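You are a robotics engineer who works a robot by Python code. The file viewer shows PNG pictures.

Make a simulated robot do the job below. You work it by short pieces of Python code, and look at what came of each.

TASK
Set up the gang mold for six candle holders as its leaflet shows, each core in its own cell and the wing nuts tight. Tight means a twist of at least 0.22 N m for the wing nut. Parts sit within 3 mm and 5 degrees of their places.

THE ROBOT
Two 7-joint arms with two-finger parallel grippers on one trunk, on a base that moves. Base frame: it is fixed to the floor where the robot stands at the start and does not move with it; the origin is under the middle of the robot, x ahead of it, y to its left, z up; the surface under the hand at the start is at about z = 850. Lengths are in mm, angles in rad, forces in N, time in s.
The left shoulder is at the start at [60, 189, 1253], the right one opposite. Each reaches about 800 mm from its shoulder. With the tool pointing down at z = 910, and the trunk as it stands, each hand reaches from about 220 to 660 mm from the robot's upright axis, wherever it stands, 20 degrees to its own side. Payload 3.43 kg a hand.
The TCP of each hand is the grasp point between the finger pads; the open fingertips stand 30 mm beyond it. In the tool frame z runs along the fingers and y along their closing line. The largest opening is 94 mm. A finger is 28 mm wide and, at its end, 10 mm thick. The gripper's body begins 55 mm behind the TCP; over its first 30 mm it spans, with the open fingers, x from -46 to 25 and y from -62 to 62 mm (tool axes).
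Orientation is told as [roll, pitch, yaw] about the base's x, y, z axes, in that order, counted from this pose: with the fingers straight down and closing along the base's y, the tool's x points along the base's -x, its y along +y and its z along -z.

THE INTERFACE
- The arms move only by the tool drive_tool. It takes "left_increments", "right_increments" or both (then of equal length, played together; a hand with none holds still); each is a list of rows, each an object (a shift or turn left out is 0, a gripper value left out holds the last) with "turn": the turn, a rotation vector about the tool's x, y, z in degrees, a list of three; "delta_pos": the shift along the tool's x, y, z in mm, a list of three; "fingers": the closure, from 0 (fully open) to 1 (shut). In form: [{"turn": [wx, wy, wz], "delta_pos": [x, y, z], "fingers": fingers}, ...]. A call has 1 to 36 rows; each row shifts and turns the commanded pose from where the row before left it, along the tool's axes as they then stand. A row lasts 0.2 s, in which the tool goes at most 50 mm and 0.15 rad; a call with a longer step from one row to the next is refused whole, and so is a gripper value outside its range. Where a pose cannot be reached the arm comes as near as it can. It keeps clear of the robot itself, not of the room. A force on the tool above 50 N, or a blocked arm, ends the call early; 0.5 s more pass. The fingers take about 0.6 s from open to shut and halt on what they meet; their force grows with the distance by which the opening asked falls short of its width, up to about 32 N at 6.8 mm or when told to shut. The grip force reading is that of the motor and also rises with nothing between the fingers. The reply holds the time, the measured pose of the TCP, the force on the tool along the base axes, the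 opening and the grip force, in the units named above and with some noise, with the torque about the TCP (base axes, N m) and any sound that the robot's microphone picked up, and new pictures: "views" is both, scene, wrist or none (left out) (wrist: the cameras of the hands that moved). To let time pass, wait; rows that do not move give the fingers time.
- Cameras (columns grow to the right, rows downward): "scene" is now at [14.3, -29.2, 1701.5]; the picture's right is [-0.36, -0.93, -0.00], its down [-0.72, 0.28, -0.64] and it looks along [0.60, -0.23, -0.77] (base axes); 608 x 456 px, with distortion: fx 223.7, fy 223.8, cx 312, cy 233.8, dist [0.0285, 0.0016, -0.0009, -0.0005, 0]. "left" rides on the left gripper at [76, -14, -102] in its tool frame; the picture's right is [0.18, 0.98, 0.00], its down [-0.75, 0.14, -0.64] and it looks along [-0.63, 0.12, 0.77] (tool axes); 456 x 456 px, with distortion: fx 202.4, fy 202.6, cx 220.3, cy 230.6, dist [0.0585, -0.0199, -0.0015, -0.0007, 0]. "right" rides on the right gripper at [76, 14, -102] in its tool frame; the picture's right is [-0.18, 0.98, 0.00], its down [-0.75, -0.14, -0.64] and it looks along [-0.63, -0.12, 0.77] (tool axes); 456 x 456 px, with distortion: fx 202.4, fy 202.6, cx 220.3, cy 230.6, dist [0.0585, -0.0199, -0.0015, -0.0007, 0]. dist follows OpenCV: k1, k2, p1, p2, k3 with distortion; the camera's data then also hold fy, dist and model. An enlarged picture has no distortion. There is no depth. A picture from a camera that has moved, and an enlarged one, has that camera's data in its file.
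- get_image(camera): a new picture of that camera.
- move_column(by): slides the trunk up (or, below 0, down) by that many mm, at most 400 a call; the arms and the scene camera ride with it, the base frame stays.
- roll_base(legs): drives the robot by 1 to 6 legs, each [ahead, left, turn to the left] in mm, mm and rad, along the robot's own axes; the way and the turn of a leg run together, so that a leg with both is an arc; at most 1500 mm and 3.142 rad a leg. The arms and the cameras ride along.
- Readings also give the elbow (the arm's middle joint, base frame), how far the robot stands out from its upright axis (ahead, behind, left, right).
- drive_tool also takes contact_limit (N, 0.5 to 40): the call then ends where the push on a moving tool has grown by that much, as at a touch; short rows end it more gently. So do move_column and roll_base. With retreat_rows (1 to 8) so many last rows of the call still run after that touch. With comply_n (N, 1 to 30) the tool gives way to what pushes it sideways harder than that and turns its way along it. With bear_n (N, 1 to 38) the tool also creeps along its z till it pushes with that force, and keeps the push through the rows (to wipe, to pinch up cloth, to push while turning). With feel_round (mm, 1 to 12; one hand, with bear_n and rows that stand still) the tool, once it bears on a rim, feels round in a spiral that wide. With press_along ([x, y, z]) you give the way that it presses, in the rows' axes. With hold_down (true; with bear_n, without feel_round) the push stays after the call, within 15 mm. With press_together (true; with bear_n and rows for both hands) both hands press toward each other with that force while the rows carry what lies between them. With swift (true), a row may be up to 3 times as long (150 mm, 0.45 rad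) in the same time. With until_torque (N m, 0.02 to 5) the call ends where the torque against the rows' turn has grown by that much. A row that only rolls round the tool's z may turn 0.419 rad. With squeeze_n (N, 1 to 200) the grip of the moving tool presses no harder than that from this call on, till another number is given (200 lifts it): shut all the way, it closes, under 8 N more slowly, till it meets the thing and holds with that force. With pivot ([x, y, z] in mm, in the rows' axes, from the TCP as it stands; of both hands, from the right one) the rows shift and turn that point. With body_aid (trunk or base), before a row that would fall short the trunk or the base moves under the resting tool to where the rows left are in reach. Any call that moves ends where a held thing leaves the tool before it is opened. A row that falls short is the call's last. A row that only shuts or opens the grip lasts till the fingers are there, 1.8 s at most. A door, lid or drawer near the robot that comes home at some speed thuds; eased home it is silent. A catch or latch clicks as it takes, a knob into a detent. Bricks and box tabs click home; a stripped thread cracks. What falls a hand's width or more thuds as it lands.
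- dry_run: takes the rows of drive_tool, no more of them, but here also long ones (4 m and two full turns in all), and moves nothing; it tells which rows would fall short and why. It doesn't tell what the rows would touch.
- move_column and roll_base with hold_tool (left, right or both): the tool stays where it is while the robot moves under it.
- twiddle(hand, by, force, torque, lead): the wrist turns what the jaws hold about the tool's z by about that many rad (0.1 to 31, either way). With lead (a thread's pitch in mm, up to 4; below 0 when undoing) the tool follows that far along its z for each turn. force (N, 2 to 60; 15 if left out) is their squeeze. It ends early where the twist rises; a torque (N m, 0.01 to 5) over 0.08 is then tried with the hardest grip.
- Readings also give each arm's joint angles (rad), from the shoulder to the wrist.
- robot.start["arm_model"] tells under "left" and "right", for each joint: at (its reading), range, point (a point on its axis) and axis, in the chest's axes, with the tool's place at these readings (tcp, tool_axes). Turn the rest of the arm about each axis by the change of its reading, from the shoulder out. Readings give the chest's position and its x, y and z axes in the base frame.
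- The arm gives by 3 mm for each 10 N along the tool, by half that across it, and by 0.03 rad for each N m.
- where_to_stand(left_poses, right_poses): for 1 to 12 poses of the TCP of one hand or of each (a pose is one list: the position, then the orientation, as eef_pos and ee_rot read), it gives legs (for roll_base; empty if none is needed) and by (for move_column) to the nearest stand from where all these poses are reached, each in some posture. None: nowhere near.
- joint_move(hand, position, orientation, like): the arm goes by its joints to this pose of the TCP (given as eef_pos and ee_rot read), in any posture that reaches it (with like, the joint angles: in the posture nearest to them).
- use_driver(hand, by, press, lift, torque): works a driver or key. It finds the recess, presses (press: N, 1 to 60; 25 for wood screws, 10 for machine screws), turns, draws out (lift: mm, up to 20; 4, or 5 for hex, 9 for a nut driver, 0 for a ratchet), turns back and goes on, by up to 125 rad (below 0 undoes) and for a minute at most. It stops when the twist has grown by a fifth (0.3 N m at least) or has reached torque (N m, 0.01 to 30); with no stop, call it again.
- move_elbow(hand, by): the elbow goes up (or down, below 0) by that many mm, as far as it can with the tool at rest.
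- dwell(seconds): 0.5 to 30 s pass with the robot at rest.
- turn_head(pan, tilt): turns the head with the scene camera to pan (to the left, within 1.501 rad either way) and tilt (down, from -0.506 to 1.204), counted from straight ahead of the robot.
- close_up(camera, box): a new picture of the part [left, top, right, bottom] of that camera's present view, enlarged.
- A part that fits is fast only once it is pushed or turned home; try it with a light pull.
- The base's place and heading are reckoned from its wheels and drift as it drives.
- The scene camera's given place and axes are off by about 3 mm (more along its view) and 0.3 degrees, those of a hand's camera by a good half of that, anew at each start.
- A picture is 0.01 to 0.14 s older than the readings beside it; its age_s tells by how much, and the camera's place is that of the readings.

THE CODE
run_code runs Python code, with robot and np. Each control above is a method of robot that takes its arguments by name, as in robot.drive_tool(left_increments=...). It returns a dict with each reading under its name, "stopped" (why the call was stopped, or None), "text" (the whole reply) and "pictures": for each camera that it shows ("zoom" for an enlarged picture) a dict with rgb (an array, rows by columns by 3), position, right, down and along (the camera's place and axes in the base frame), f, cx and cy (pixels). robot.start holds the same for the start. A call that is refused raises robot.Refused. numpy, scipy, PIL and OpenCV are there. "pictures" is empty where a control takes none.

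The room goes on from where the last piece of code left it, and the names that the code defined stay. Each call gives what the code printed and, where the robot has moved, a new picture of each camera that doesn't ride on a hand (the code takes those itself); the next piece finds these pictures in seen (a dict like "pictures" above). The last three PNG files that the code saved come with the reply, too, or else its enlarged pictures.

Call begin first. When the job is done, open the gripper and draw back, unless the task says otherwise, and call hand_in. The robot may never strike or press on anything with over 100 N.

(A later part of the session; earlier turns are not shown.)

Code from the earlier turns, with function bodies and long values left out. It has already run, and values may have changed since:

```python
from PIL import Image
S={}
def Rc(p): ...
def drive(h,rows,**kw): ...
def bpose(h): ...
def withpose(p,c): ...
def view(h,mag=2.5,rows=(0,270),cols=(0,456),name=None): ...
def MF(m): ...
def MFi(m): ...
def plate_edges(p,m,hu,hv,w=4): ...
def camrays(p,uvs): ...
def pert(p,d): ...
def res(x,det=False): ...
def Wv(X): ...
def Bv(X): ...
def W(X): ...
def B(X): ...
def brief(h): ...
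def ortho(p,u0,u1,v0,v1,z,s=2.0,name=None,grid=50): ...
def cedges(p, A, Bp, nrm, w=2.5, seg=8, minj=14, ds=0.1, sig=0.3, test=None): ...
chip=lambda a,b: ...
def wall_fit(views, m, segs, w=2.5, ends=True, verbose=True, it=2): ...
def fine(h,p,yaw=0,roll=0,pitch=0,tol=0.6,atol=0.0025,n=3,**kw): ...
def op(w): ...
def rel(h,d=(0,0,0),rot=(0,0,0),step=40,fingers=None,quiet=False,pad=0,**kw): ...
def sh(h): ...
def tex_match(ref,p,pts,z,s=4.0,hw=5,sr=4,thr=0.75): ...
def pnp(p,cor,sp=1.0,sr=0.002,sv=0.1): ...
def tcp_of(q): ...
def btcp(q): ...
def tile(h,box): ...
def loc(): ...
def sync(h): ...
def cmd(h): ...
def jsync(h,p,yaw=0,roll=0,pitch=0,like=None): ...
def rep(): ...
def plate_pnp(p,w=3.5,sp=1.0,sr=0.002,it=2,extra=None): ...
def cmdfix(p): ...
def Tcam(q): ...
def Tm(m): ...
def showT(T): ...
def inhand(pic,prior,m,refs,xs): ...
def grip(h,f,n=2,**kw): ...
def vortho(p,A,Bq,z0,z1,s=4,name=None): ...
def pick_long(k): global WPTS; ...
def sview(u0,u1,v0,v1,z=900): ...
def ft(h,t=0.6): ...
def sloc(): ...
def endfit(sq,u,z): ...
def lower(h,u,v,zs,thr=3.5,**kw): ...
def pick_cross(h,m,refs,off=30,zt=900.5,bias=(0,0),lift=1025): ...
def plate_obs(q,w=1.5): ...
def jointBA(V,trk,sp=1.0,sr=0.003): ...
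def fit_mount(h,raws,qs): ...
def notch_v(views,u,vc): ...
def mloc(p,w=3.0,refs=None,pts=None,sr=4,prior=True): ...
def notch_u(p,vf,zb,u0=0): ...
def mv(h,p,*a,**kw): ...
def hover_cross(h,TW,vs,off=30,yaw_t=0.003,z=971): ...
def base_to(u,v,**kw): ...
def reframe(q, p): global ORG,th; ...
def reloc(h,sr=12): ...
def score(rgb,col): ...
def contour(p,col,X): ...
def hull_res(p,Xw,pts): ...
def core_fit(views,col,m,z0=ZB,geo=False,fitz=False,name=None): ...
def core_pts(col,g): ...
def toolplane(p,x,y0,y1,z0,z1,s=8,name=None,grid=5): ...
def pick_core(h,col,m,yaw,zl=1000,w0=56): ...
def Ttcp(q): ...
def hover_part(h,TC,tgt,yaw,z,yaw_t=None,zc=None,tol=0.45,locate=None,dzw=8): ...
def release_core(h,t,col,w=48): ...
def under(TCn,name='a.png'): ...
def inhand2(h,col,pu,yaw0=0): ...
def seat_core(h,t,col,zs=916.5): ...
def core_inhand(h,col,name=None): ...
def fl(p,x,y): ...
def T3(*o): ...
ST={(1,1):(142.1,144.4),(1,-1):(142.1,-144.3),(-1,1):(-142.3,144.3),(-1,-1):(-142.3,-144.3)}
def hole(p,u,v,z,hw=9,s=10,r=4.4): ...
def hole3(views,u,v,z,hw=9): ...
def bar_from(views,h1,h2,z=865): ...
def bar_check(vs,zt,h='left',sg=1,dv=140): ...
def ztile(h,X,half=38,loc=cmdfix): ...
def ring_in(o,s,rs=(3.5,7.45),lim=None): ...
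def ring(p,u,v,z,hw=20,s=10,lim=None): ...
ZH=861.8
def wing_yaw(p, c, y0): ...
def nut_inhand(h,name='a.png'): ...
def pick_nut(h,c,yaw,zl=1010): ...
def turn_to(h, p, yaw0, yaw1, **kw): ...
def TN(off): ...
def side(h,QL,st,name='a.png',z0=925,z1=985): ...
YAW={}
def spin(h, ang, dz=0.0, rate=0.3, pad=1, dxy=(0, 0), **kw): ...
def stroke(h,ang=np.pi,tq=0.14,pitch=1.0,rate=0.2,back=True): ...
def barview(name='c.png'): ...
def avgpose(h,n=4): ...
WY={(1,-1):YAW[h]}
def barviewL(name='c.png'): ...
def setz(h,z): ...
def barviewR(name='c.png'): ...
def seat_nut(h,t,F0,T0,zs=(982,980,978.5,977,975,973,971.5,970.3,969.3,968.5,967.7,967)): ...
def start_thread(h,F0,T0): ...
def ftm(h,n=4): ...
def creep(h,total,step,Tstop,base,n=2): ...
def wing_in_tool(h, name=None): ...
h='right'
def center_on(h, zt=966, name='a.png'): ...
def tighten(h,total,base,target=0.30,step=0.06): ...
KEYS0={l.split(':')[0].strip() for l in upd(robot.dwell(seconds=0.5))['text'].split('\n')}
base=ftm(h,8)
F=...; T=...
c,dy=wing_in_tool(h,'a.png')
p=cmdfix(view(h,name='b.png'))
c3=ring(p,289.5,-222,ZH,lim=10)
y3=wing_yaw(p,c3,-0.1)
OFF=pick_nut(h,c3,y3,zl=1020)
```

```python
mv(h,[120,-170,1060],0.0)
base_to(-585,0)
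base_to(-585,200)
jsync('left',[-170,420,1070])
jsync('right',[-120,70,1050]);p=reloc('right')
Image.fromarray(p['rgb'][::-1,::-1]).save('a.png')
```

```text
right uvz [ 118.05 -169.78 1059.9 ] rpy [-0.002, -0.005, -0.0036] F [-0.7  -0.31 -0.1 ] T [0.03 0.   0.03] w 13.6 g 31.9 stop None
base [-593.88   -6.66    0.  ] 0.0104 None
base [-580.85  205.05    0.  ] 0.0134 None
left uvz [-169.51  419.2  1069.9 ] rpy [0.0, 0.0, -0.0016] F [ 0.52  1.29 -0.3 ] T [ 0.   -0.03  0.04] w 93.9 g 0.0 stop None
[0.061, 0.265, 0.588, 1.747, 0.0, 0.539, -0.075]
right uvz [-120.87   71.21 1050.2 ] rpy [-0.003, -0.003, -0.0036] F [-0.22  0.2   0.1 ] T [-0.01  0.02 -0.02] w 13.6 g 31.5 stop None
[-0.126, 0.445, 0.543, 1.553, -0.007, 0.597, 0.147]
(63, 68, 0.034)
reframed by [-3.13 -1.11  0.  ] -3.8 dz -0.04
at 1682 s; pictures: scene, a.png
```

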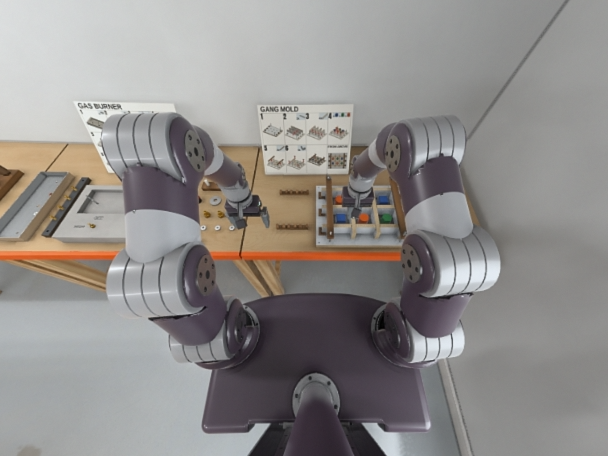

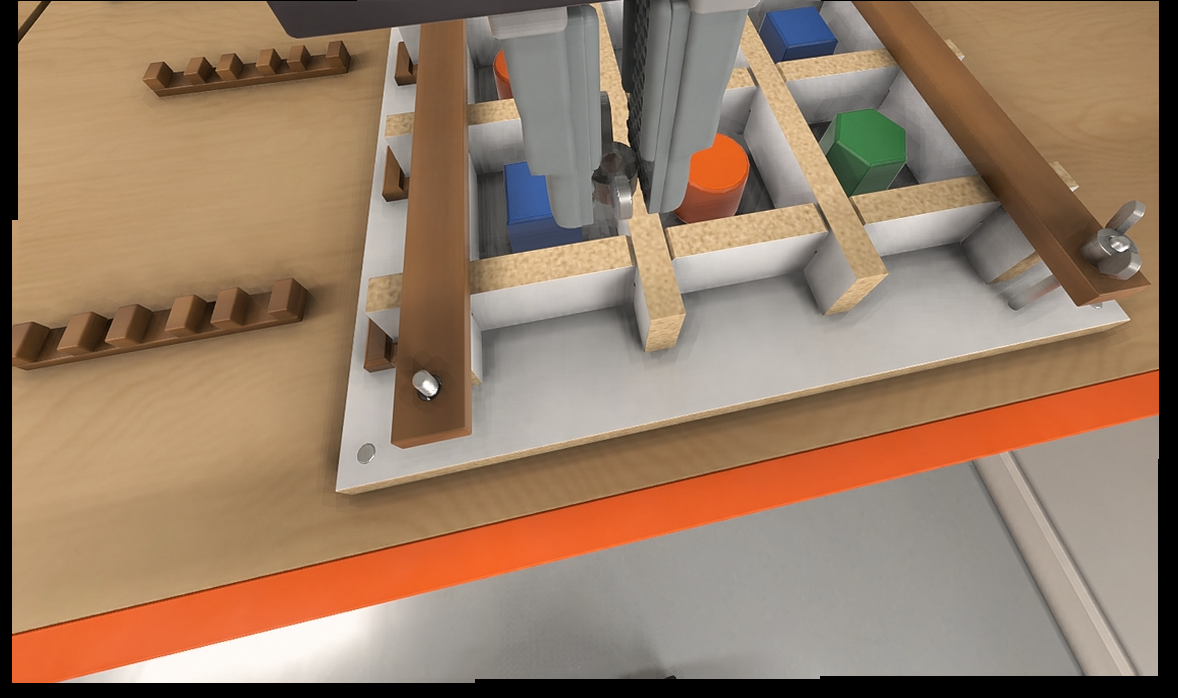

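```python
jsync('left',[-150,420,1060])
mv('left',[-110,400,1050],-np.pi/2)
mv('left',[-110,325,1010],-np.pi/2,roll=-0.55,pad=1)
p=view('left',rows=(0,456),name='b.png');QL=mloc(p);print(QL['fit'],btcp(QL))
jsync(h,[-142,144,1040],0.0)
turn_to(h,[-142,144,1030],0.0,2.3);YAW[h]=2.3;print(S['right_joint angles'])
t,Tw,q=hover_part(h,TN(OFF),ST[-1,1],2.3,992,tol=0.35);print(t)
side('left',QL,ST[-1,1],'a.png')
def barviewL(name='c.png'):
    p=tile('left',[150,80,406,336]);p=withpose(p,(QL['position'],Rc(QL)))
    return vortho(p,np.array([170,156.]),np.array([-170,156.]),905,960,3.5,name)
BL0=barviewL('c.png')
```

```text
left uvz [-149.23  420.02 1059.2 ] rpy [-0.002, 0.0, 0.0022] F [ 1.09 -0.74  0.2 ] T [ 0.03  0.02 -0.02] w 93.9 g 0.1 stop None
[0.059, 0.337, 0.574, 1.674, 0.002, 0.553, -0.073]
left uvz [-109.56  400.15 1050.5 ] rpy [-0.004, -0.001, -1.5728] F [ 0.67 -0.89 -0.2 ] T [ 0.04 -0.02  0.  ] w 93.9 g 0.0 stop None
left uvz [-109.77  325.21 1010.4 ] rpy [-0.003, -0.551, -1.5738] F [ 0.22 -0.2   0.3 ] T [-0.03 -0.02  0.03] w 93.9 g 0.1 stop None
(7, 58, 0.089) (array([-111.45,  323.83, 1010.73]), array([-0.  , -0.55, -1.57]))
right uvz [-143.09  145.7  1040.1 ] rpy [-0.001, 0.002, -0.0008] F [ 0.7   0.17 -0.2 ] T [-0.01 -0.02  0.  ] w 13.6 g 32.0 stop None
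[-0.318, 0.463, 0.56, 1.571, -0.002, 0.546, 0.333]
[-0.318, 0.482, 0.571, 1.564, -0.003, 0.524, -1.969]
(12, 26, 0.024) [-143.31  145.05  959.95] [   5.81    0.6  2305.37]
(15, 28, 0.025) [-142.45  144.66  959.49] [   3.21    5.58 2305.16]
(12, 28, 0.016) [-142.19  143.69  959.48] [   4.17   -0.6  2301.95]
[-141.06  143.75]
at 1701 s; pictures: scene, b.png, a.png, c.png
```

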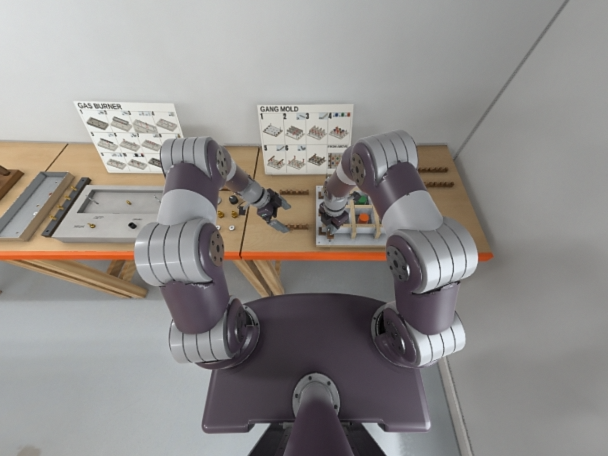

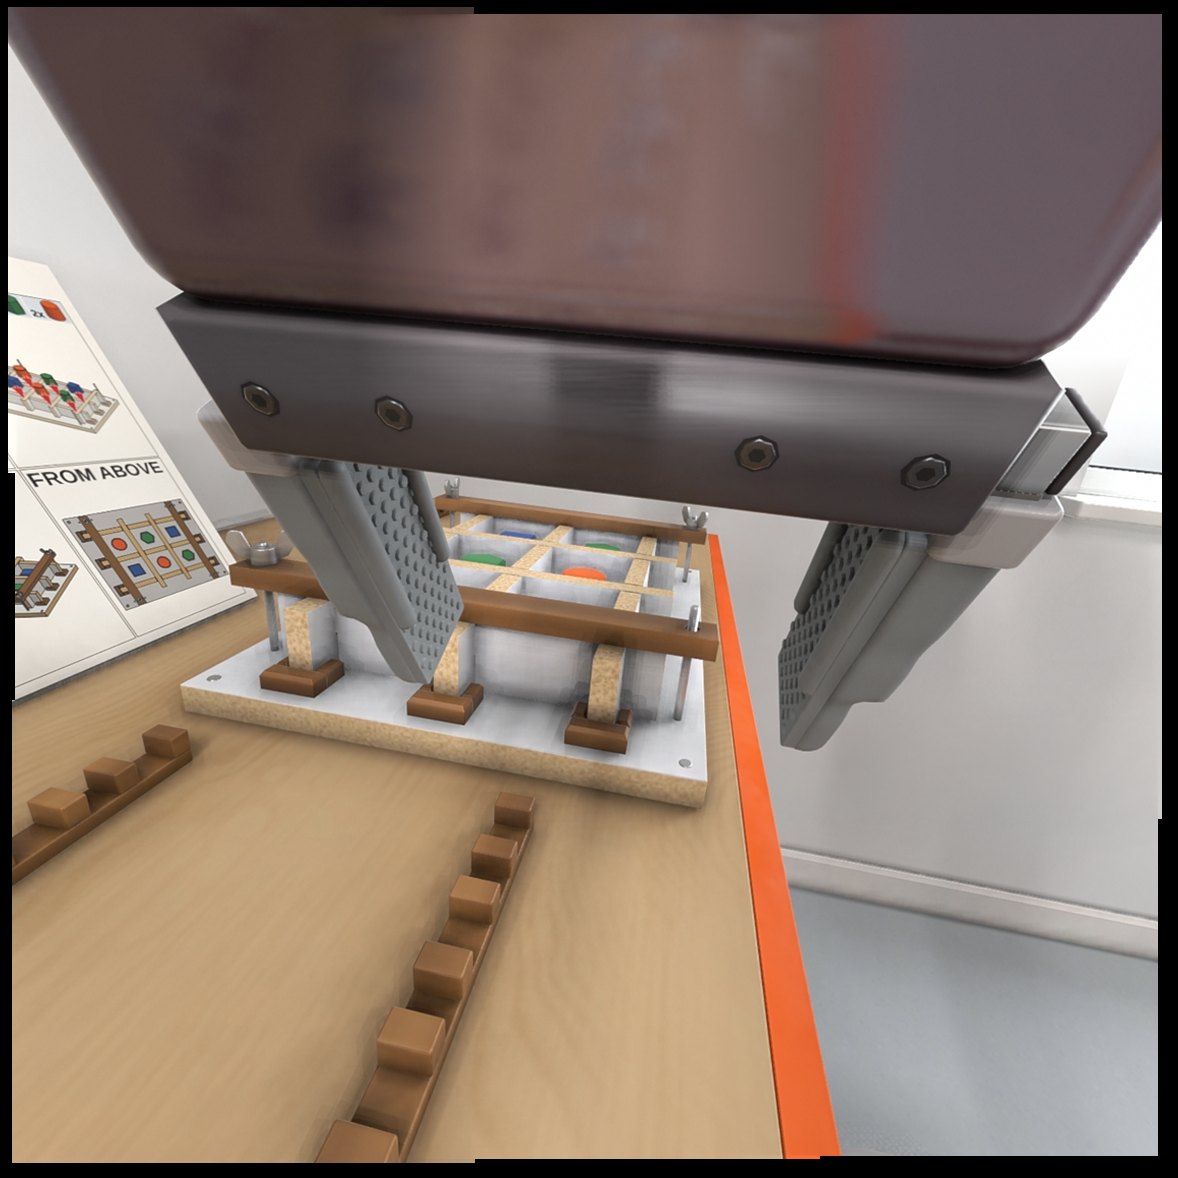

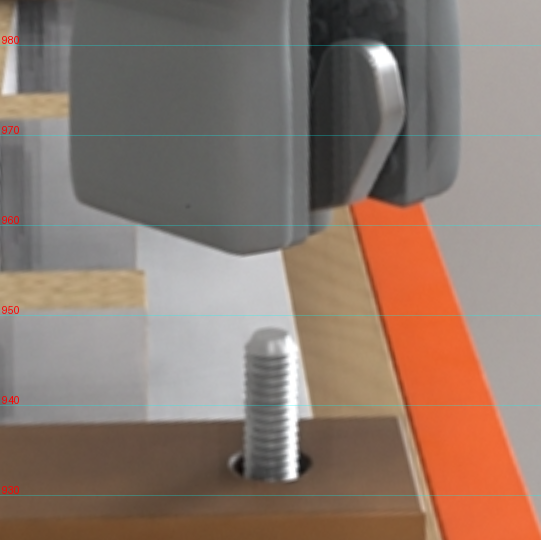

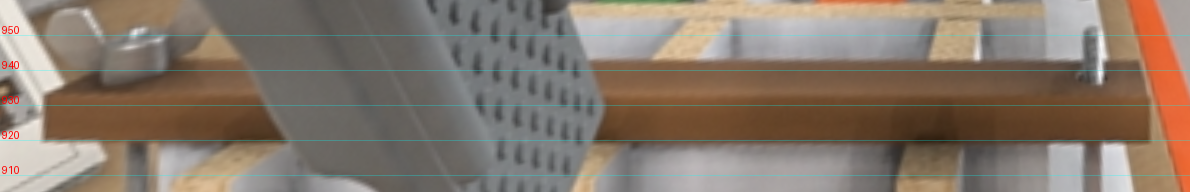

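```python
mv(h,[*t,1000],2.9,quiet=True);YAW[h]=2.9
t,Tw,q=hover_part(h,TN(OFF),ST[-1,1],2.9,992,tol=0.35);print(t,S['right_joint angles'])
F0,T0=ft(h,1.0)
mv(h,[*t,984],step=3,quiet=True,pad=1)
q=mloc(view(h));print(showT(Ttcp(q)@TN(OFF)))
t=seat_nut(h,t,F0,T0)
side('left',QL,ST[-1,1],'a.png')
```

```text
(15, 37, 0.022) [-143.44  144.73  959.62] [  -1.65    4.59 2899.67]
(17, 38, 0.029) [-142.14  144.24  959.8 ] [   0.63    1.87 2903.76]
[-141.22  144.1 ] [-0.316, 0.557, 0.599, 1.522, 0.002, 0.461, -2.574]
(array([-142.29,  144.47,  951.61]), array([   0.58,    2.08, 2903.84]))
982 [-140.61  145.58  980.8 ] [ 0.22 -0.2  -1.5 ] [ 0.01  0.04 -0.01]
980 [-141.86  144.97  979.8 ] [ 0.18 -1.13 -0.8 ] [ 0.02 -0.03 -0.01]
978.5 [-141.5   144.77  978.5 ] [ 0.29 -0.27 -1.6 ] [0.01 0.04 0.  ]
977 [-140.67  145.08  977.7 ] [-0.3   0.55 -1.1 ] [-0.02  0.03 -0.03]
975 [-141.28  144.56  974.1 ] [ 0.98  0.18 -2.4 ] [-0.03  0.01  0.  ]
973 [-141.56  144.41  972.3 ] [ 0.24 -0.63 -0.7 ] [0.   0.   0.01]
971.5 [-140.92  144.37  970.6 ] [ 0.49  0.23 -1.4 ] [ 0.03  0.04 -0.02]
970.3 [-141.3   145.13  969.7 ] [ 1.14 -0.1  -1.1 ] [0.01 0.05 0.  ]
969.3 [-141.29  144.85  969.6 ] [-0.41  1.61 -2.3 ] [ 0.02  0.04 -0.02]
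968.5 [-141.29  144.85  969.6 ] [0.38 1.29 1.4 ] [ 0.05  0.02 -0.04]
967.7 [-141.29  144.85  969.6 ] [-1.16  0.81  4.6 ] [ 0.04  0.03 -0.02]
at 1724 s; pictures: scene, a.png
```

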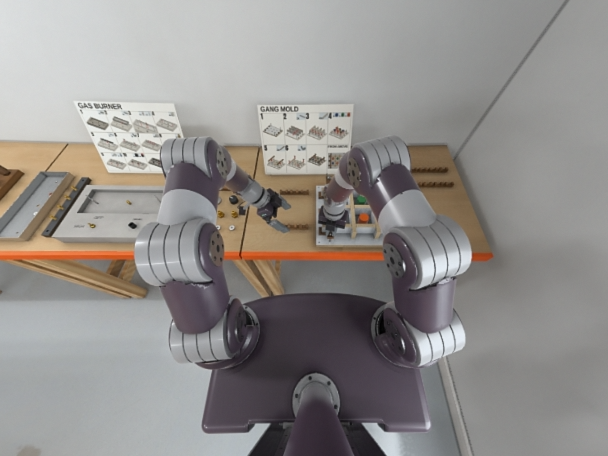

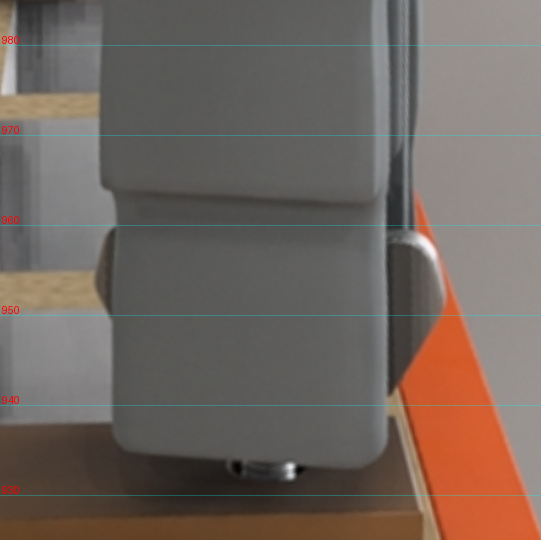

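```python
fz=start_thread(h,F0,T0)
side('left',QL,ST[-1,1],'a.png');print(S['right_joint angles'])
```

```text
1.6 [-141.09  145.07  969.4 ] [-141.22  144.1   967.49] 13.6 [-0.34  1.54  4.5 ] [0.01 0.05 0.08]
0.3 [-140.87  145.    969.2 ] [-141.22  144.1   967.29] 13.6 [1.21 1.74 0.8 ] [ 0.01  0.   -0.06]
-1.0 [-141.43  144.7   969.2 ] [-141.22  144.1   967.08] 13.6 [ 0.48 -1.4   1.7 ] [ 0.   -0.01  0.04]
-2.3 [-141.64  144.62  969.  ] [-141.22  144.1   966.87] 13.6 [-0.29 -1.78  1.6 ] [-0.02 -0.02  0.  ]
pull [-141.64  144.62  969.  ] [-0.88 -0.95 -8.6 ] [-0.08 -0.05 -0.03]
back [-141.64  144.62  969.  ] [-0.92  1.81 -2.2 ] [ 0.01 -0.01 -0.04]
[-0.316, 0.616, 0.618, 1.487, 0.002, 0.422, 2.627]
at 1737 s; pictures: scene, a.png
```

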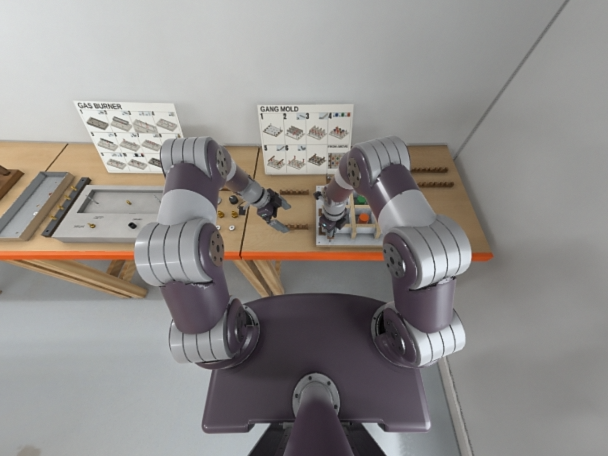

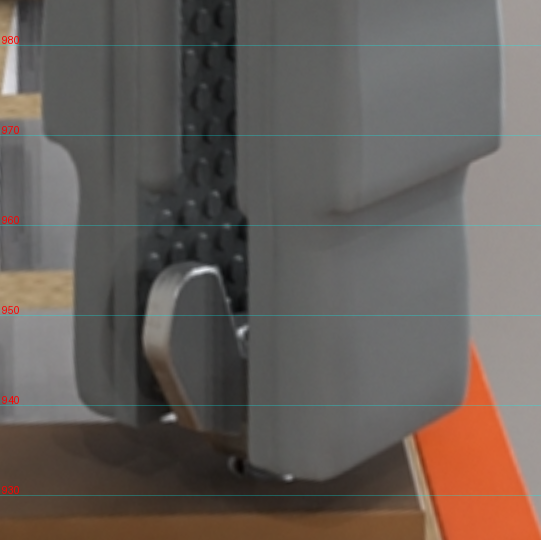

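```python
drive(h,[{'fingers':op(54)},{},{}]);spin(h,-np.pi,rate=0.35,pad=1);brief(h)
o=nut_inhand(h,'a.png')
for k in range(6):
    setz(h,max(966.0,967.4-0.5*k))
    st=stroke(h,pitch=0.8,rate=0.2 if k<5 else 0.1,tq=0.12);print(bpose(h)[0],cmd(h)[0])
    if st: break
o=nut_inhand(h,'b.png')
Image.fromarray(np.vstack([BL0,barviewL(None)])).save('c.png')
```

```text
right uvz [-139.11  145.14  968.5 ] rpy [0.002, 0.002, 0.8472] F [-0.2  -0.36 -0.1 ] T [-0.01 -0.02 -0.05] w 53.6 g 0.1 stop None
hub top in tool [-0.3   0.7  20.79]
gripped w 13.6 F [-1.41  1.86 -0.4 ] T [0.03 0.04 0.03]
 turned 3.14 z 967.0 w 13.6 F [-1.09 -1.03 -0.2 ] T [ 0.   -0.01  0.01] snd []
[-140.41  144.03  966.6 ] [-141.22  144.1   967.  ]
gripped w 13.7 F [-1.18  1.23  0.2 ] T [-0.01 -0.   -0.01]
 turned 3.14 z 966.5 w 13.7 F [-1.35 -1.61  0.5 ] T [-0.02 -0.01 -0.02] snd []
[-138.73  144.38  967.6 ] [-141.22  144.1   966.5 ]
gripped w 13.7 F [-1.6   1.21  0.6 ] T [ 0.03  0.02 -0.01]
 turned 3.14 z 966.0 w 13.7 F [-1.5   0.44 -0.3 ] T [ 0.   -0.04 -0.05] snd []
[-140.09  144.82  966.  ] [-141.22  144.1   966.  ]
gripped w 13.8 F [ 0.45 -0.55 -0.6 ] T [ 0.03 -0.03  0.01]
 turned 3.14 z 965.6 w 13.8 F [-0.61  3.02  0.9 ] T [ 0.03 -0.1  -0.09] snd []
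[-140.7   144.16  966.  ] [-141.22  144.1   965.6 ]
gripped w 14.1 F [-0.47  1.11 -1.  ] T [0.02 0.11 0.02]
 turned 3.14 z 965.6 w 14.1 F [ 0.09 -0.49  0.5 ] T [-0.02 -0.04 -0.02] snd []
[-140.8   144.94  967.1 ] [-141.22  144.1   965.6 ]
gripped w 13.9 F [-0.69  1.46 -0.6 ] T [0.05 0.02 0.04]
 turned 3.14 z 965.6 w 13.9 F [-0.37  2.39 -1.  ] T [ 0.02 -0.05 -0.06] snd []
[-140.56  144.17  965.7 ] [-141.22  144.1   965.6 ]
hub top in tool [-0.3   0.3  20.79]
at 1809 s; pictures: scene, a.png, b.png, c.png
```

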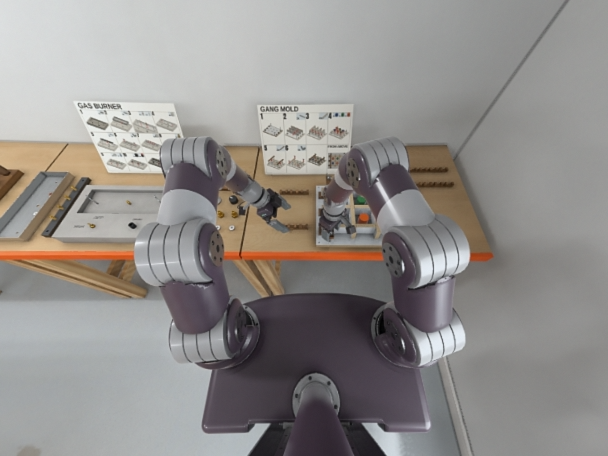

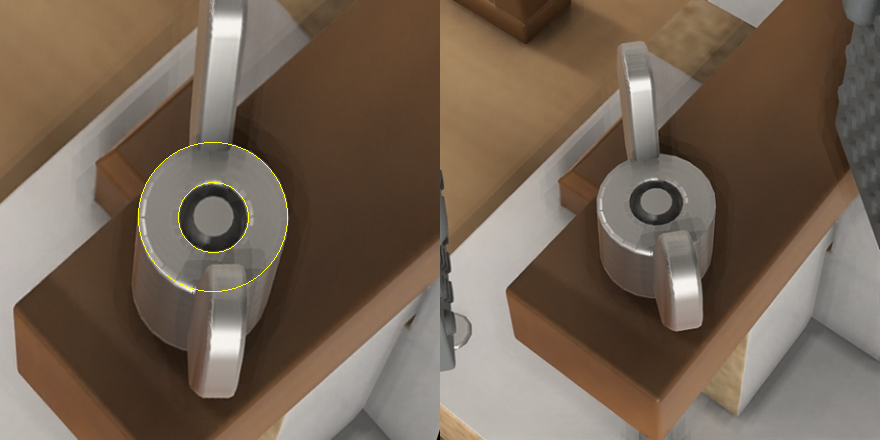

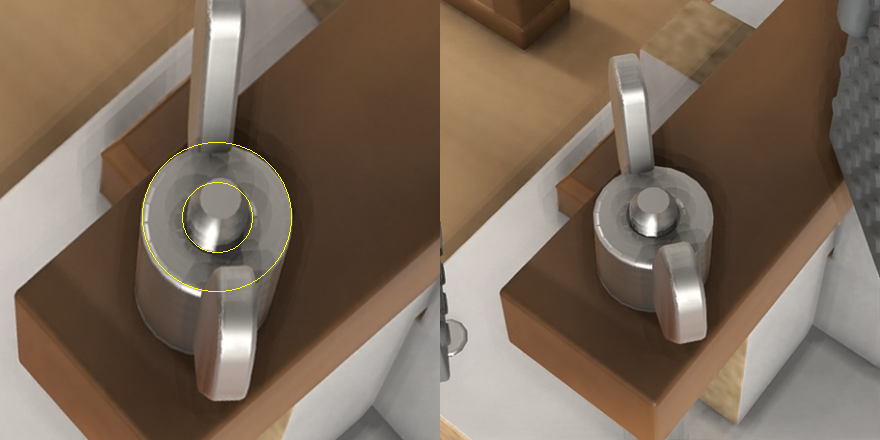

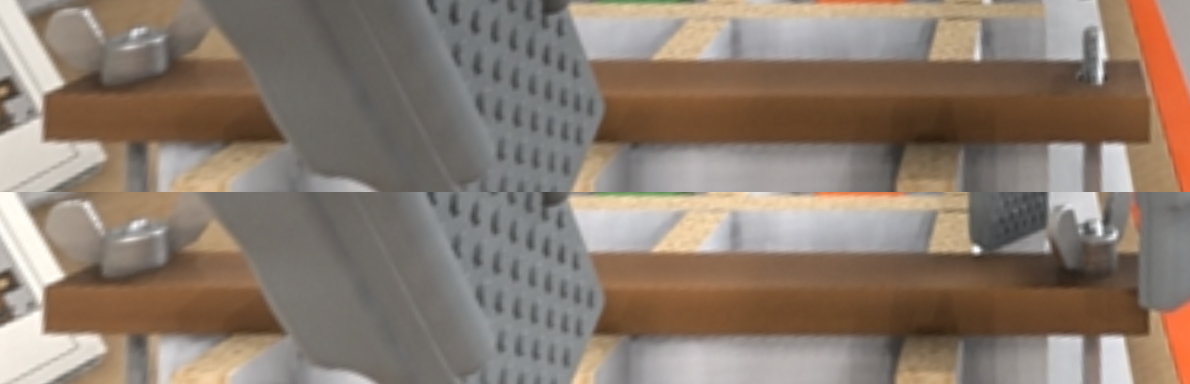

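```python
WY[(-1,1)]=YAW[h]
mv(h,[-141,144,1040],step=15)
jsync(h,[-141,144,1040],YAW[h]);mv(h,[-200,20,1070],0.0);YAW[h]=0.0
mv('left',[-110,400,1060],-np.pi/2);mv('left',[-200,400,1070],0.0)
base_to(-585,0)
base_to(-320,0)
jsync('right',[50,-130,1050]);p=reloc('right')
jsync('right',[50,-170,1060])
h='left'
jsync(h,[100,170,1060]);jsync(h,[142,144,1030])
yw=WY[(1,1)]
mv(h,[142,144,1000],yw,pad=1,fingers=op(54));YAW[h]=yw
q=mloc(view(h,name='b.png'));print(q['fit'],btcp(q))
print(wing_in_tool(h,'a.png'))
```

```text
right uvz [-141.91  144.33 1039.3 ] rpy [0.002, -0.003, 0.8492] F [0.54 0.59 0.4 ] T [0.01 0.01 0.01] w 53.6 g 0.0 stop None
right uvz [-140.64  144.38 1041.  ] rpy [0.002, -0.001, 0.8492] F [-0.48 -0.51  0.2 ] T [ 0.01  0.01 -0.02] w 53.6 g 0.0 stop None
[-0.314, 0.452, 0.552, 1.574, 0.007, 0.562, -0.524]
right uvz [-200.55   20.47 1069.6 ] rpy [0.002, -0.002, 0.0022] F [ 0.64 -0.05  0.2 ] T [-0.03 -0.02  0.04] w 53.6 g 0.0 stop None
left uvz [-109.61  399.51 1060.4 ] rpy [0.001, 0.0, -1.5668] F [-0.1   0.77 -0.6 ] T [ 0.   -0.01 -0.01] w 93.9 g 0.0 stop None
left uvz [-199.27  399.59 1071.  ] rpy [-0.001, 0.0, 0.0032] F [ 0.29 -0.13 -0.2 ] T [ 0.   -0.04  0.  ] w 93.9 g 0.0 stop None
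base [-588.4     1.89    0.  ] 0.0162 None
base [-314.68   -4.09    0.  ] 0.0122 None
right uvz [  49.31 -130.98 1050.4 ] rpy [-0.003, -0.001, -0.0038] F [ 0.88 -0.82  0.3 ] T [0.01 0.01 0.  ] w 53.6 g 0.1 stop None
[-0.187, 0.246, 0.593, 1.948, -0.007, 0.354, 0.211]
(67, 47, 0.096)
reframed by [ 2.69 -4.28  0.  ] 0.4 dz -1.39
right uvz [  51.14 -169.72 1060.3 ] rpy [0.004, 0.002, -0.0052] F [ 0.43 -0.13 -0.1 ] T [ 0.01 -0.01  0.02] w 53.6 g 0.0 stop None
[-0.042, 0.232, 0.583, 1.963, 0.009, 0.361, 0.051]
left uvz [ 100.11  170.77 1060.  ] rpy [0.0, 0.002, -0.0032] F [-0.19 -0.64 -0.6 ] T [ 0.02 -0.02  0.01] w 93.9 g 0.0 stop None
[-0.072, 0.295, 0.66, 1.669, 0.002, 0.52, 0.054]
left uvz [ 142.45  143.48 1030.1 ] rpy [0.0, 0.002, -0.0032] F [-0.81  0.75  0.4 ] T [-0.    0.03  0.02] w 93.9 g 0.0 stop None
[-0.131, 0.49, 0.618, 1.478, 0.0, 0.557, 0.113]
left uvz [143.36 143.73 999.8 ] rpy [0.003, 0.003, 0.5418] F [0.14 0.01 0.3 ] T [0.01 0.01 0.  ] w 53.6 g 0.1 stop None
(9, 35, 0.049) (array([143.35, 142.92, 999.71]), array([0.  , 0.  , 0.54]))
(array([141.5, 146.2, 944.3]), np.float64(0.03000000000000025))
at 1831 s; pictures: scene, b.png, a.png
```

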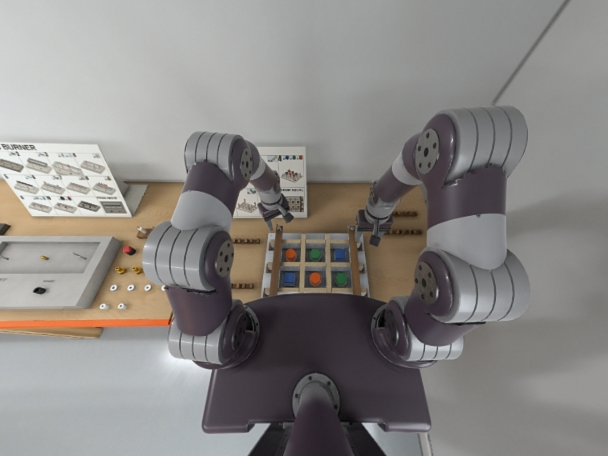

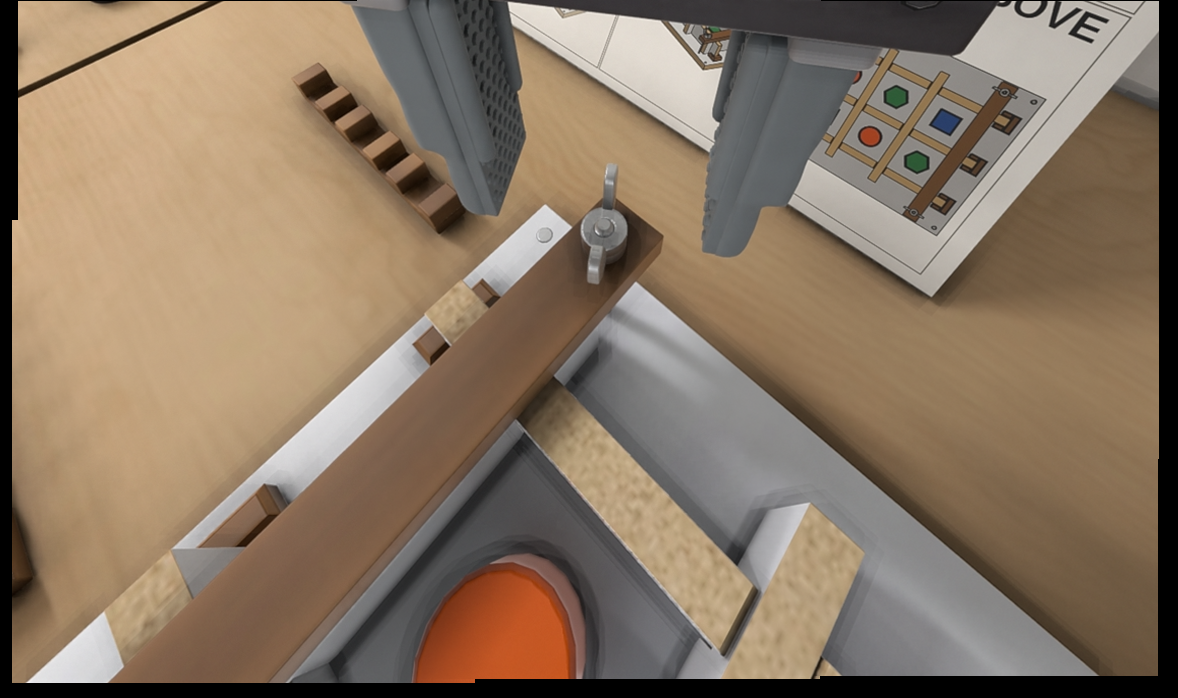

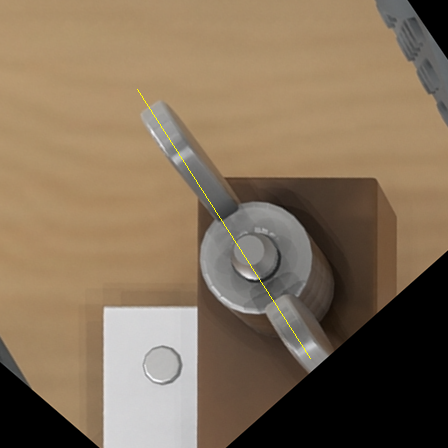

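```python
mv(h,[141.2,145.6,975],step=8,quiet=True)
r=mv(h,[141.2,145.6,966.3],step=3,pad=1)
d=center_on(h)
spin(h,0.0001,dxy=d[:2]*0.7)
st=stroke(h,pitch=0.8,rate=0.08,tq=0.12);print(bpose(h)[0],cmd(h)[0])
print(wing_in_tool(h));d=center_on(h,name='b.png')
```

```text
left uvz [141.24 145.7  966.5 ] rpy [0.003, 0.003, 0.5418] F [-0.39 -0.86 -0.2 ] T [0.01 0.01 0.  ] w 53.6 g 0.0 stop None
hub top in tool [-0.6  0.2 22. ]
hub off (mold axes) [ 0.72 -0.03  0.  ] [141.3  145.78 966.6 ]
gripped w 13.7 F [ 0.54 -3.09 -0.7 ] T [-0.07 -0.05 -0.05]
Traceback (most recent call last):
  File "code170", line 5, in <module>
    st=stroke(h,pitch=0.8,rate=0.08,tq=0.12);print(bpose(h)[0],cmd(h)[0])
  File "code130", line 6, in stroke
    r=spin(h,ang,dz=ang/6.283*pitch,rate=rate,until_torque=tq);st=r['stopped']
  File "code122", line 8, in spin
    r=drive(h,rows+[{}]*pad,**kw)
  File "code6", line 15, in drive
    r=robot.drive_tool(**{h+'_increments':rows},**kw); upd(r); return r
Refused: the rows must be a list of 1 to 36 entries
at 1838 s; pictures: scene, a.png
```

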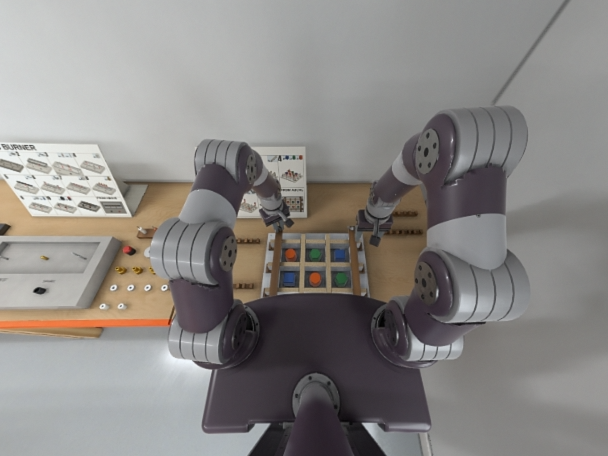

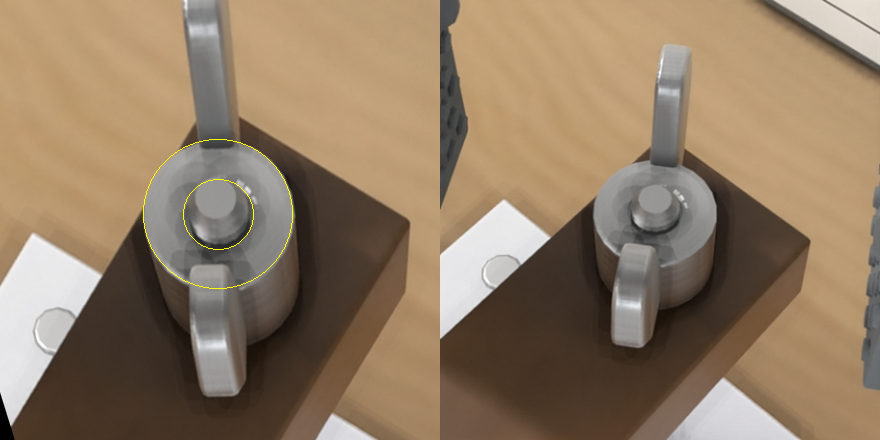

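```python
base=(np.zeros(3),np.zeros(3))
st=creep(h,np.pi,0.26,0.075,base,n=3)
o=nut_inhand(h,'b.png')
```

```text
0.26 yaw 0.281 meas 0.285 z 966.4 w 13.7 [-0.13  0.44 -0.07] [-0.   -0.04 -0.01] []
  0.52 yaw 0.021 meas 0.018 z 966.4 w 13.7 [2.96 0.39 0.13] [ 0.05 -0.   -0.  ] []
  0.78 yaw -0.239 meas -0.242 z 966.4 w 13.7 [2.48 0.61 0.5 ] [-0.04 -0.03 -0.  ] []
  1.04 yaw -0.499 meas -0.500 z 966.3 w 13.7 [ 2.35 -3.05 -0.47] [ 0.03 -0.05 -0.01] []
  1.30 yaw -0.759 meas -0.757 z 966.3 w 13.7 [ 2.74  0.46 -0.23] [ 0.02 -0.06  0.  ] []
  1.56 yaw -1.019 meas -1.020 z 966.3 w 13.7 [ 0.27 -0.16 -0.77] [-0.03 -0.03 -0.02] []
  1.82 yaw -1.279 meas -1.282 z 966.2 w 13.7 [0.1  0.55 0.  ] [ 0.   -0.02 -0.02] []
  2.08 yaw -1.539 meas -1.536 z 966.2 w 13.7 [0.6  0.4  0.53] [-0.   -0.05 -0.02] []
  2.34 yaw -1.799 meas -1.798 z 966.1 w 13.7 [2.25 0.32 0.1 ] [-0.01  0.01  0.01] []
  2.60 yaw -2.059 meas -2.060 z 966.1 w 13.7 [ 2.39  0.33 -0.13] [ 0.02  0.03 -0.03] []
  2.86 yaw -2.319 meas -2.322 z 966.0 w 13.7 [ 3.35  0.67 -0.1 ] [0.05 0.03 0.02] []
  3.12 yaw -2.579 meas -2.578 z 966.0 w 13.7 [2.89 0.18 0.  ] [ 0.07 -0.01 -0.  ] []
  3.14 yaw -2.600 meas -2.608 z 966.0 w 13.7 [ 2.79 -1.99  0.13] [-0.05 -0.03 -0.01] []
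hub top in tool [-0.3  0.3 22. ]
at 1870 s; pictures: scene, b.png
```

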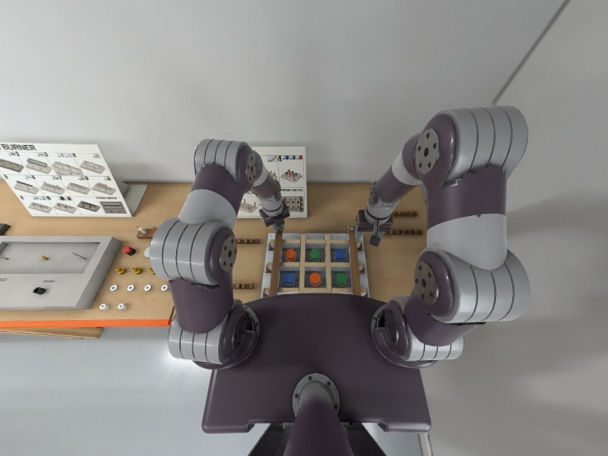

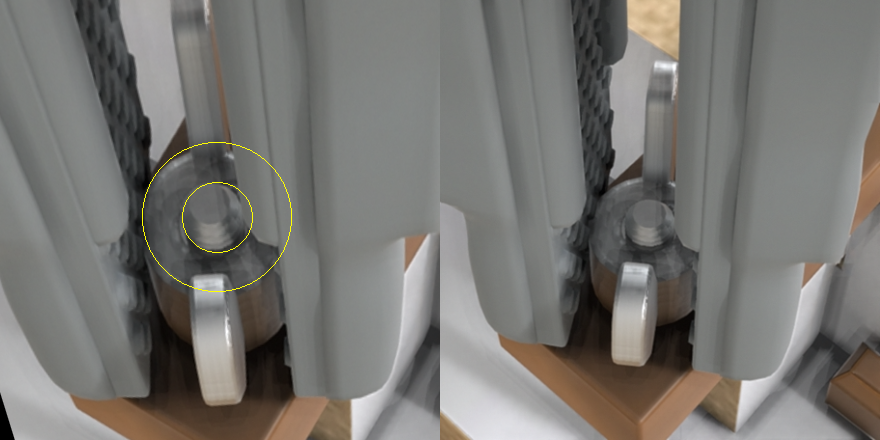

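```python
KEYS0|={"right joints allow a turn about the tool's z of","left joints allow a turn about the tool's z of"}
def tighten(h,total,base,target=0.30,coarse=0.1,fine=0.022):
    Fa,Ta=base;done=0;log=[];snd=[];bearing=coarse<=fine
    while done<total-1e-6:
        s=coarse if not bearing else (fine if not(log and log[-1]>0.17) else 0.011)
        s=min(s,total-done);r=spin(h,s,dz=0,rate=0.06,pad=1);done+=s
        for l in r['text'].split('\n'):
            if l.split(':')[0].strip() not in KEYS0: snd.append(l)
        F=Bv(S[h+'_wrist_force']);tz=float((Bv(S[h+'_torque'])-Ta)[2])
        if abs(tz)>0.18 or (not bearing and abs(tz)>0.04): F,T=ftm(h,4);tz=float((T-Ta)[2])
        if not bearing and tz>0.045: bearing=True;print('bearing from',round(done,2))
        log.append(round(tz,2))
        if r['stopped'] or abs(tz)>=target or np.linalg.norm(F-Fa)>15: break
    print('turned %.2f yaw %.3f z %.1f w %.1f'%(done,YAW[h],bpose(h)[0][2],S[h+'_width']),F-Fa,log,set(snd))
    return log[-1]
drive(h,[{'fingers':op(54)},{},{}]);spin(h,-np.pi,rate=0.35,pad=1,dxy=(0.3,0));brief(h)
print(wing_in_tool(h))
base=ftm(h,8);print(base)
drive(h,[{'fingers':op(20)},{}]);drive(h,[{'fingers':1.0},{},{}])
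tz=tighten(h,3.35,base)
o=nut_inhand(h,'b.png')
```

```text
left uvz [141.91 144.67 967.3 ] rpy [0.002, 0.002, 0.5478] F [-0.28 -0.15  0.3 ] T [0.   0.   0.02] w 53.6 g 0.1 stop None
(array([142. , 146. , 944.3]), np.float64(0.060000000000000386))
(array([0.17, 0.2 , 0.06]), array([-0.  ,  0.  ,  0.02]))
bearing from 1.9
turned 3.35 yaw -2.809 z 966.4 w 13.0 [3.06 0.01 0.01] [0.01, -0.02, 0.01, -0.01, -0.02, 0.0, -0.05, 0.0, -0.02, -0.01, -0.0, 0.0, 0.03, 0.04, 0.0, 0.04, 0.01, 0.03, 0.07, 0.09, 0.12, 0.1, 0.09, 0.12, 0.12, 0.07, 0.1, 0.15, 0.1, 0.09, 0.1, 0.12, 0.12, 0.12, 0.14, 0.1, 0.13, 0.09, 0.13, 0.12, 0.13, 0.12, 0.07, 0.13, 0.17, 0.12, 0.1, 0.12, 0.12, 0.13, 0.1, 0.09, 0.17, 0.12, 0.14, 0.12, 0.16, 0.12, 0.1, 0.12, 0.12, 0.15, 0.12, 0.13, 0.1, 0.1, 0.1, 0.07, 0.17, 0.12, 0.1, 0.15, 0.12, 0.17, 0.17, 0.07, 0.17, 0.14, 0.12, 0.14, 0.07, 0.03, 0.07, 0.06, 0.06] set()
hub top in tool [ 0.   1.5 22. ]
at 1966 s; pictures: scene, b.png
```

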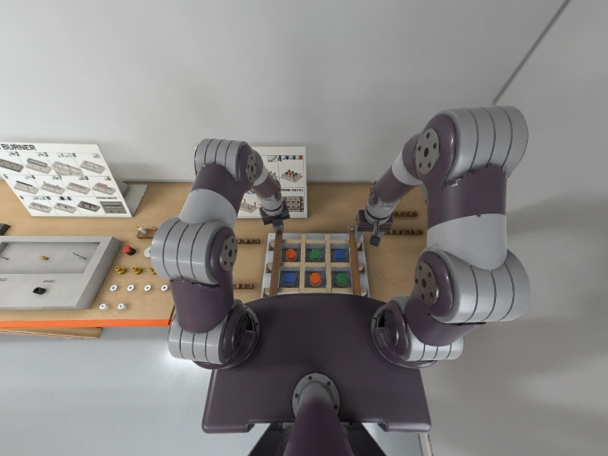

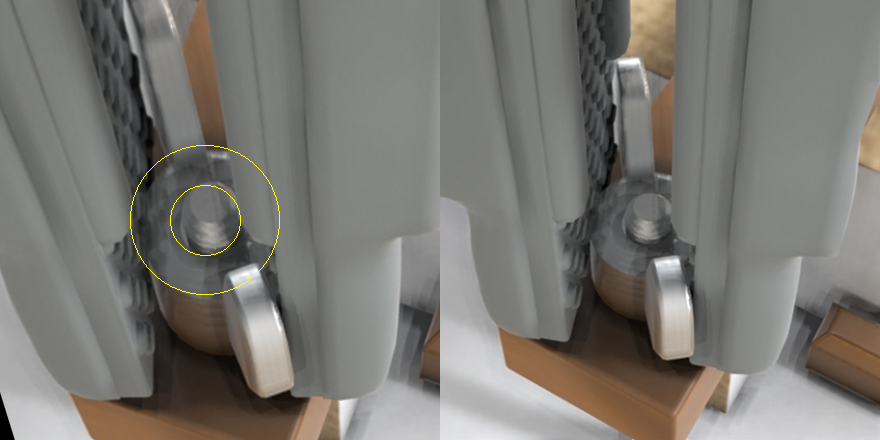

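```python
drive(h,[{'fingers':op(54)},{},{}]);spin(h,-np.pi-0.25,rate=0.35,pad=1,dxy=(0.2,0));brief(h)
c,dy=wing_in_tool(h,'a.png');print(c,dy)
if abs(dy)>0.05: spin(h,-dy,rate=0.2)
base=ftm(h,8);print(base)
drive(h,[{'fingers':op(20)},{}]);drive(h,[{'fingers':1.0},{},{}])
tz=tighten(h,3.0,base,coarse=0.022)
o=nut_inhand(h,'b.png')
```

```text
left uvz [142.26 144.89 965.8 ] rpy [0.005, 0.002, 0.5858] F [ 0.62  0.52 -0.3 ] T [0.01 0.   0.  ] w 54.4 g 0.1 stop None
[141.4 145.7 944.3] 0.0900000000000003
(array([-0.01, -0.34,  0.06]), array([ 0.01, -0.  ,  0.01]))
turned 1.83 yaw -1.153 z 966.5 w 13.3 [ 0.15 -2.93  0.16] [0.06, 0.05, 0.09, 0.06, 0.03, 0.03, 0.05, 0.04, -0.02, 0.0, 0.0, 0.01, -0.02, -0.02, -0.02, 0.1, 0.06, 0.07, 0.1, 0.09, 0.17, 0.15, 0.16, 0.07, 0.17, 0.08, 0.16, 0.14, 0.09, 0.07, 0.09, 0.06, 0.14, 0.1, 0.07, 0.07, 0.08, 0.15, 0.09, 0.09, 0.08, 0.08, 0.15, 0.09, 0.07, 0.09, 0.1, 0.09, 0.1, 0.09, 0.12, 0.1, 0.09, 0.1, 0.07, 0.08, 0.09, 0.09, 0.09, 0.09, 0.1, 0.09, 0.1, 0.09, 0.12, 0.12, 0.1, 0.11, 0.1, 0.09, 0.12, 0.11, 0.13, 0.12, 0.11, 0.1, 0.14, 0.11, 0.12, 0.13, 0.13, 0.11, 0.3] set()
hub top in tool [-0.1  0.9 22. ]
at 2139 s; pictures: scene, a.png, b.png
```

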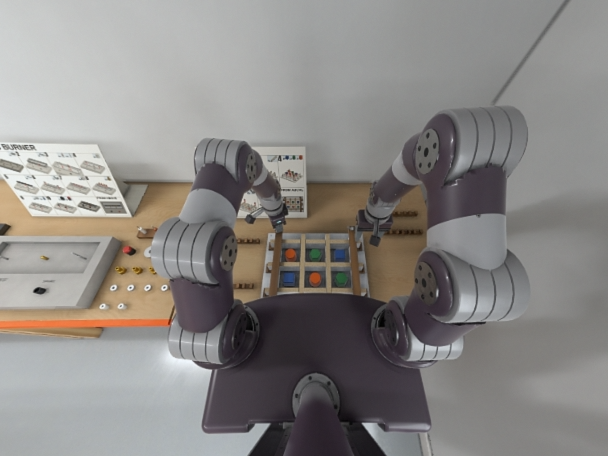

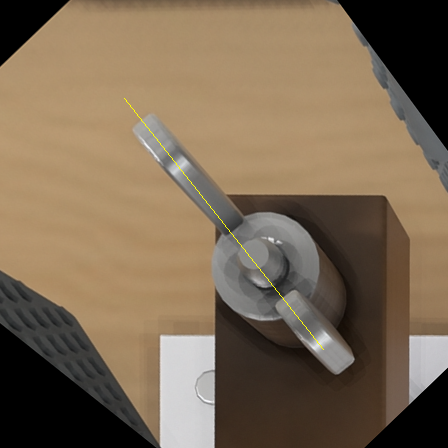

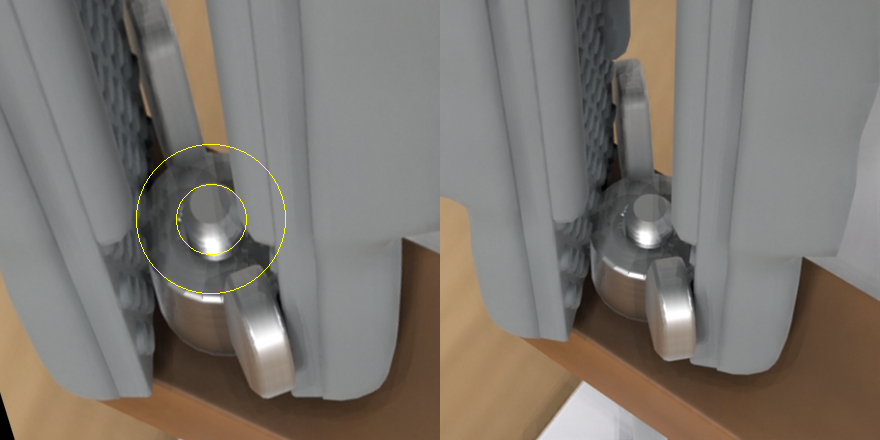

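```python
def finish(h,base,key,goal=0.37):
    for k in range(4):
        F,T=ftm(h,6);tz=(T-base[1])[2];print('twist',round(tz,3),F-base[0],round(YAW[h],3))
        if tz>=goal: break
        spin(h,0.007,rate=0.05)
    for k in range(4):
        spin(h,-0.015,rate=0.05);F,T=ftm(h,2)
        if (T-base[1])[2]<0.12: break
    print('relaxed',round((T-base[1])[2],3))
    drive(h,[{'fingers':op(54)},{},{}])
    spin(h,-0.33,rate=0.2)
    c,dy=wing_in_tool(h,'a.png');WY[key]=float(YAW[h]+dy);print(c,dy,WY)
    c,_=cmd(h);mv(h,[c[0],c[1],1040],step=15);jsync(h,[c[0],c[1],1040],YAW[h])
finish(h,base,(1,1))
mv(h,[50,200,1070],0.0);YAW[h]=0.0
```

```text
twist 0.293 [ 0.83 -2.38 -0.48] -1.153
twist 0.288 [ 0.53 -2.36 -0.28] -1.16
twist 0.418 [-0.74  0.46  0.09] -1.167
relaxed 0.016
[142.8 145.9 944.3] 0.02000000000000024 {(1, -1): np.float64(-1.5454000000000025), (1, 1): -0.78701469282042, (-1, -1): np.float64(-0.8084073464102066), (-1, 1): 0.8415926535897928}
left uvz [ 142.21  144.25 1040.2 ] rpy [0.001, 0.001, -0.8052] F [-0.8   0.61 -0.2 ] T [-0.03 -0.03  0.02] w 53.7 g 0.0 stop None
left uvz [ 142.15  145.95 1040.3 ] rpy [0.001, 0.001, -0.8052] F [-0.28 -0.01 -0.3 ] T [-0.    0.01 -0.02] w 53.7 g 0.0 stop None
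[-0.126, 0.461, 0.579, 1.52, -0.003, 0.583, -0.689]
left uvz [  48.6   200.83 1071.1 ] rpy [0.002, -0.003, 0.0068] F [0.25 0.86 0.9 ] T [-0.02  0.01 -0.01] w 53.7 g 0.0 stop None
at 2158 s; pictures: scene, a.png
```

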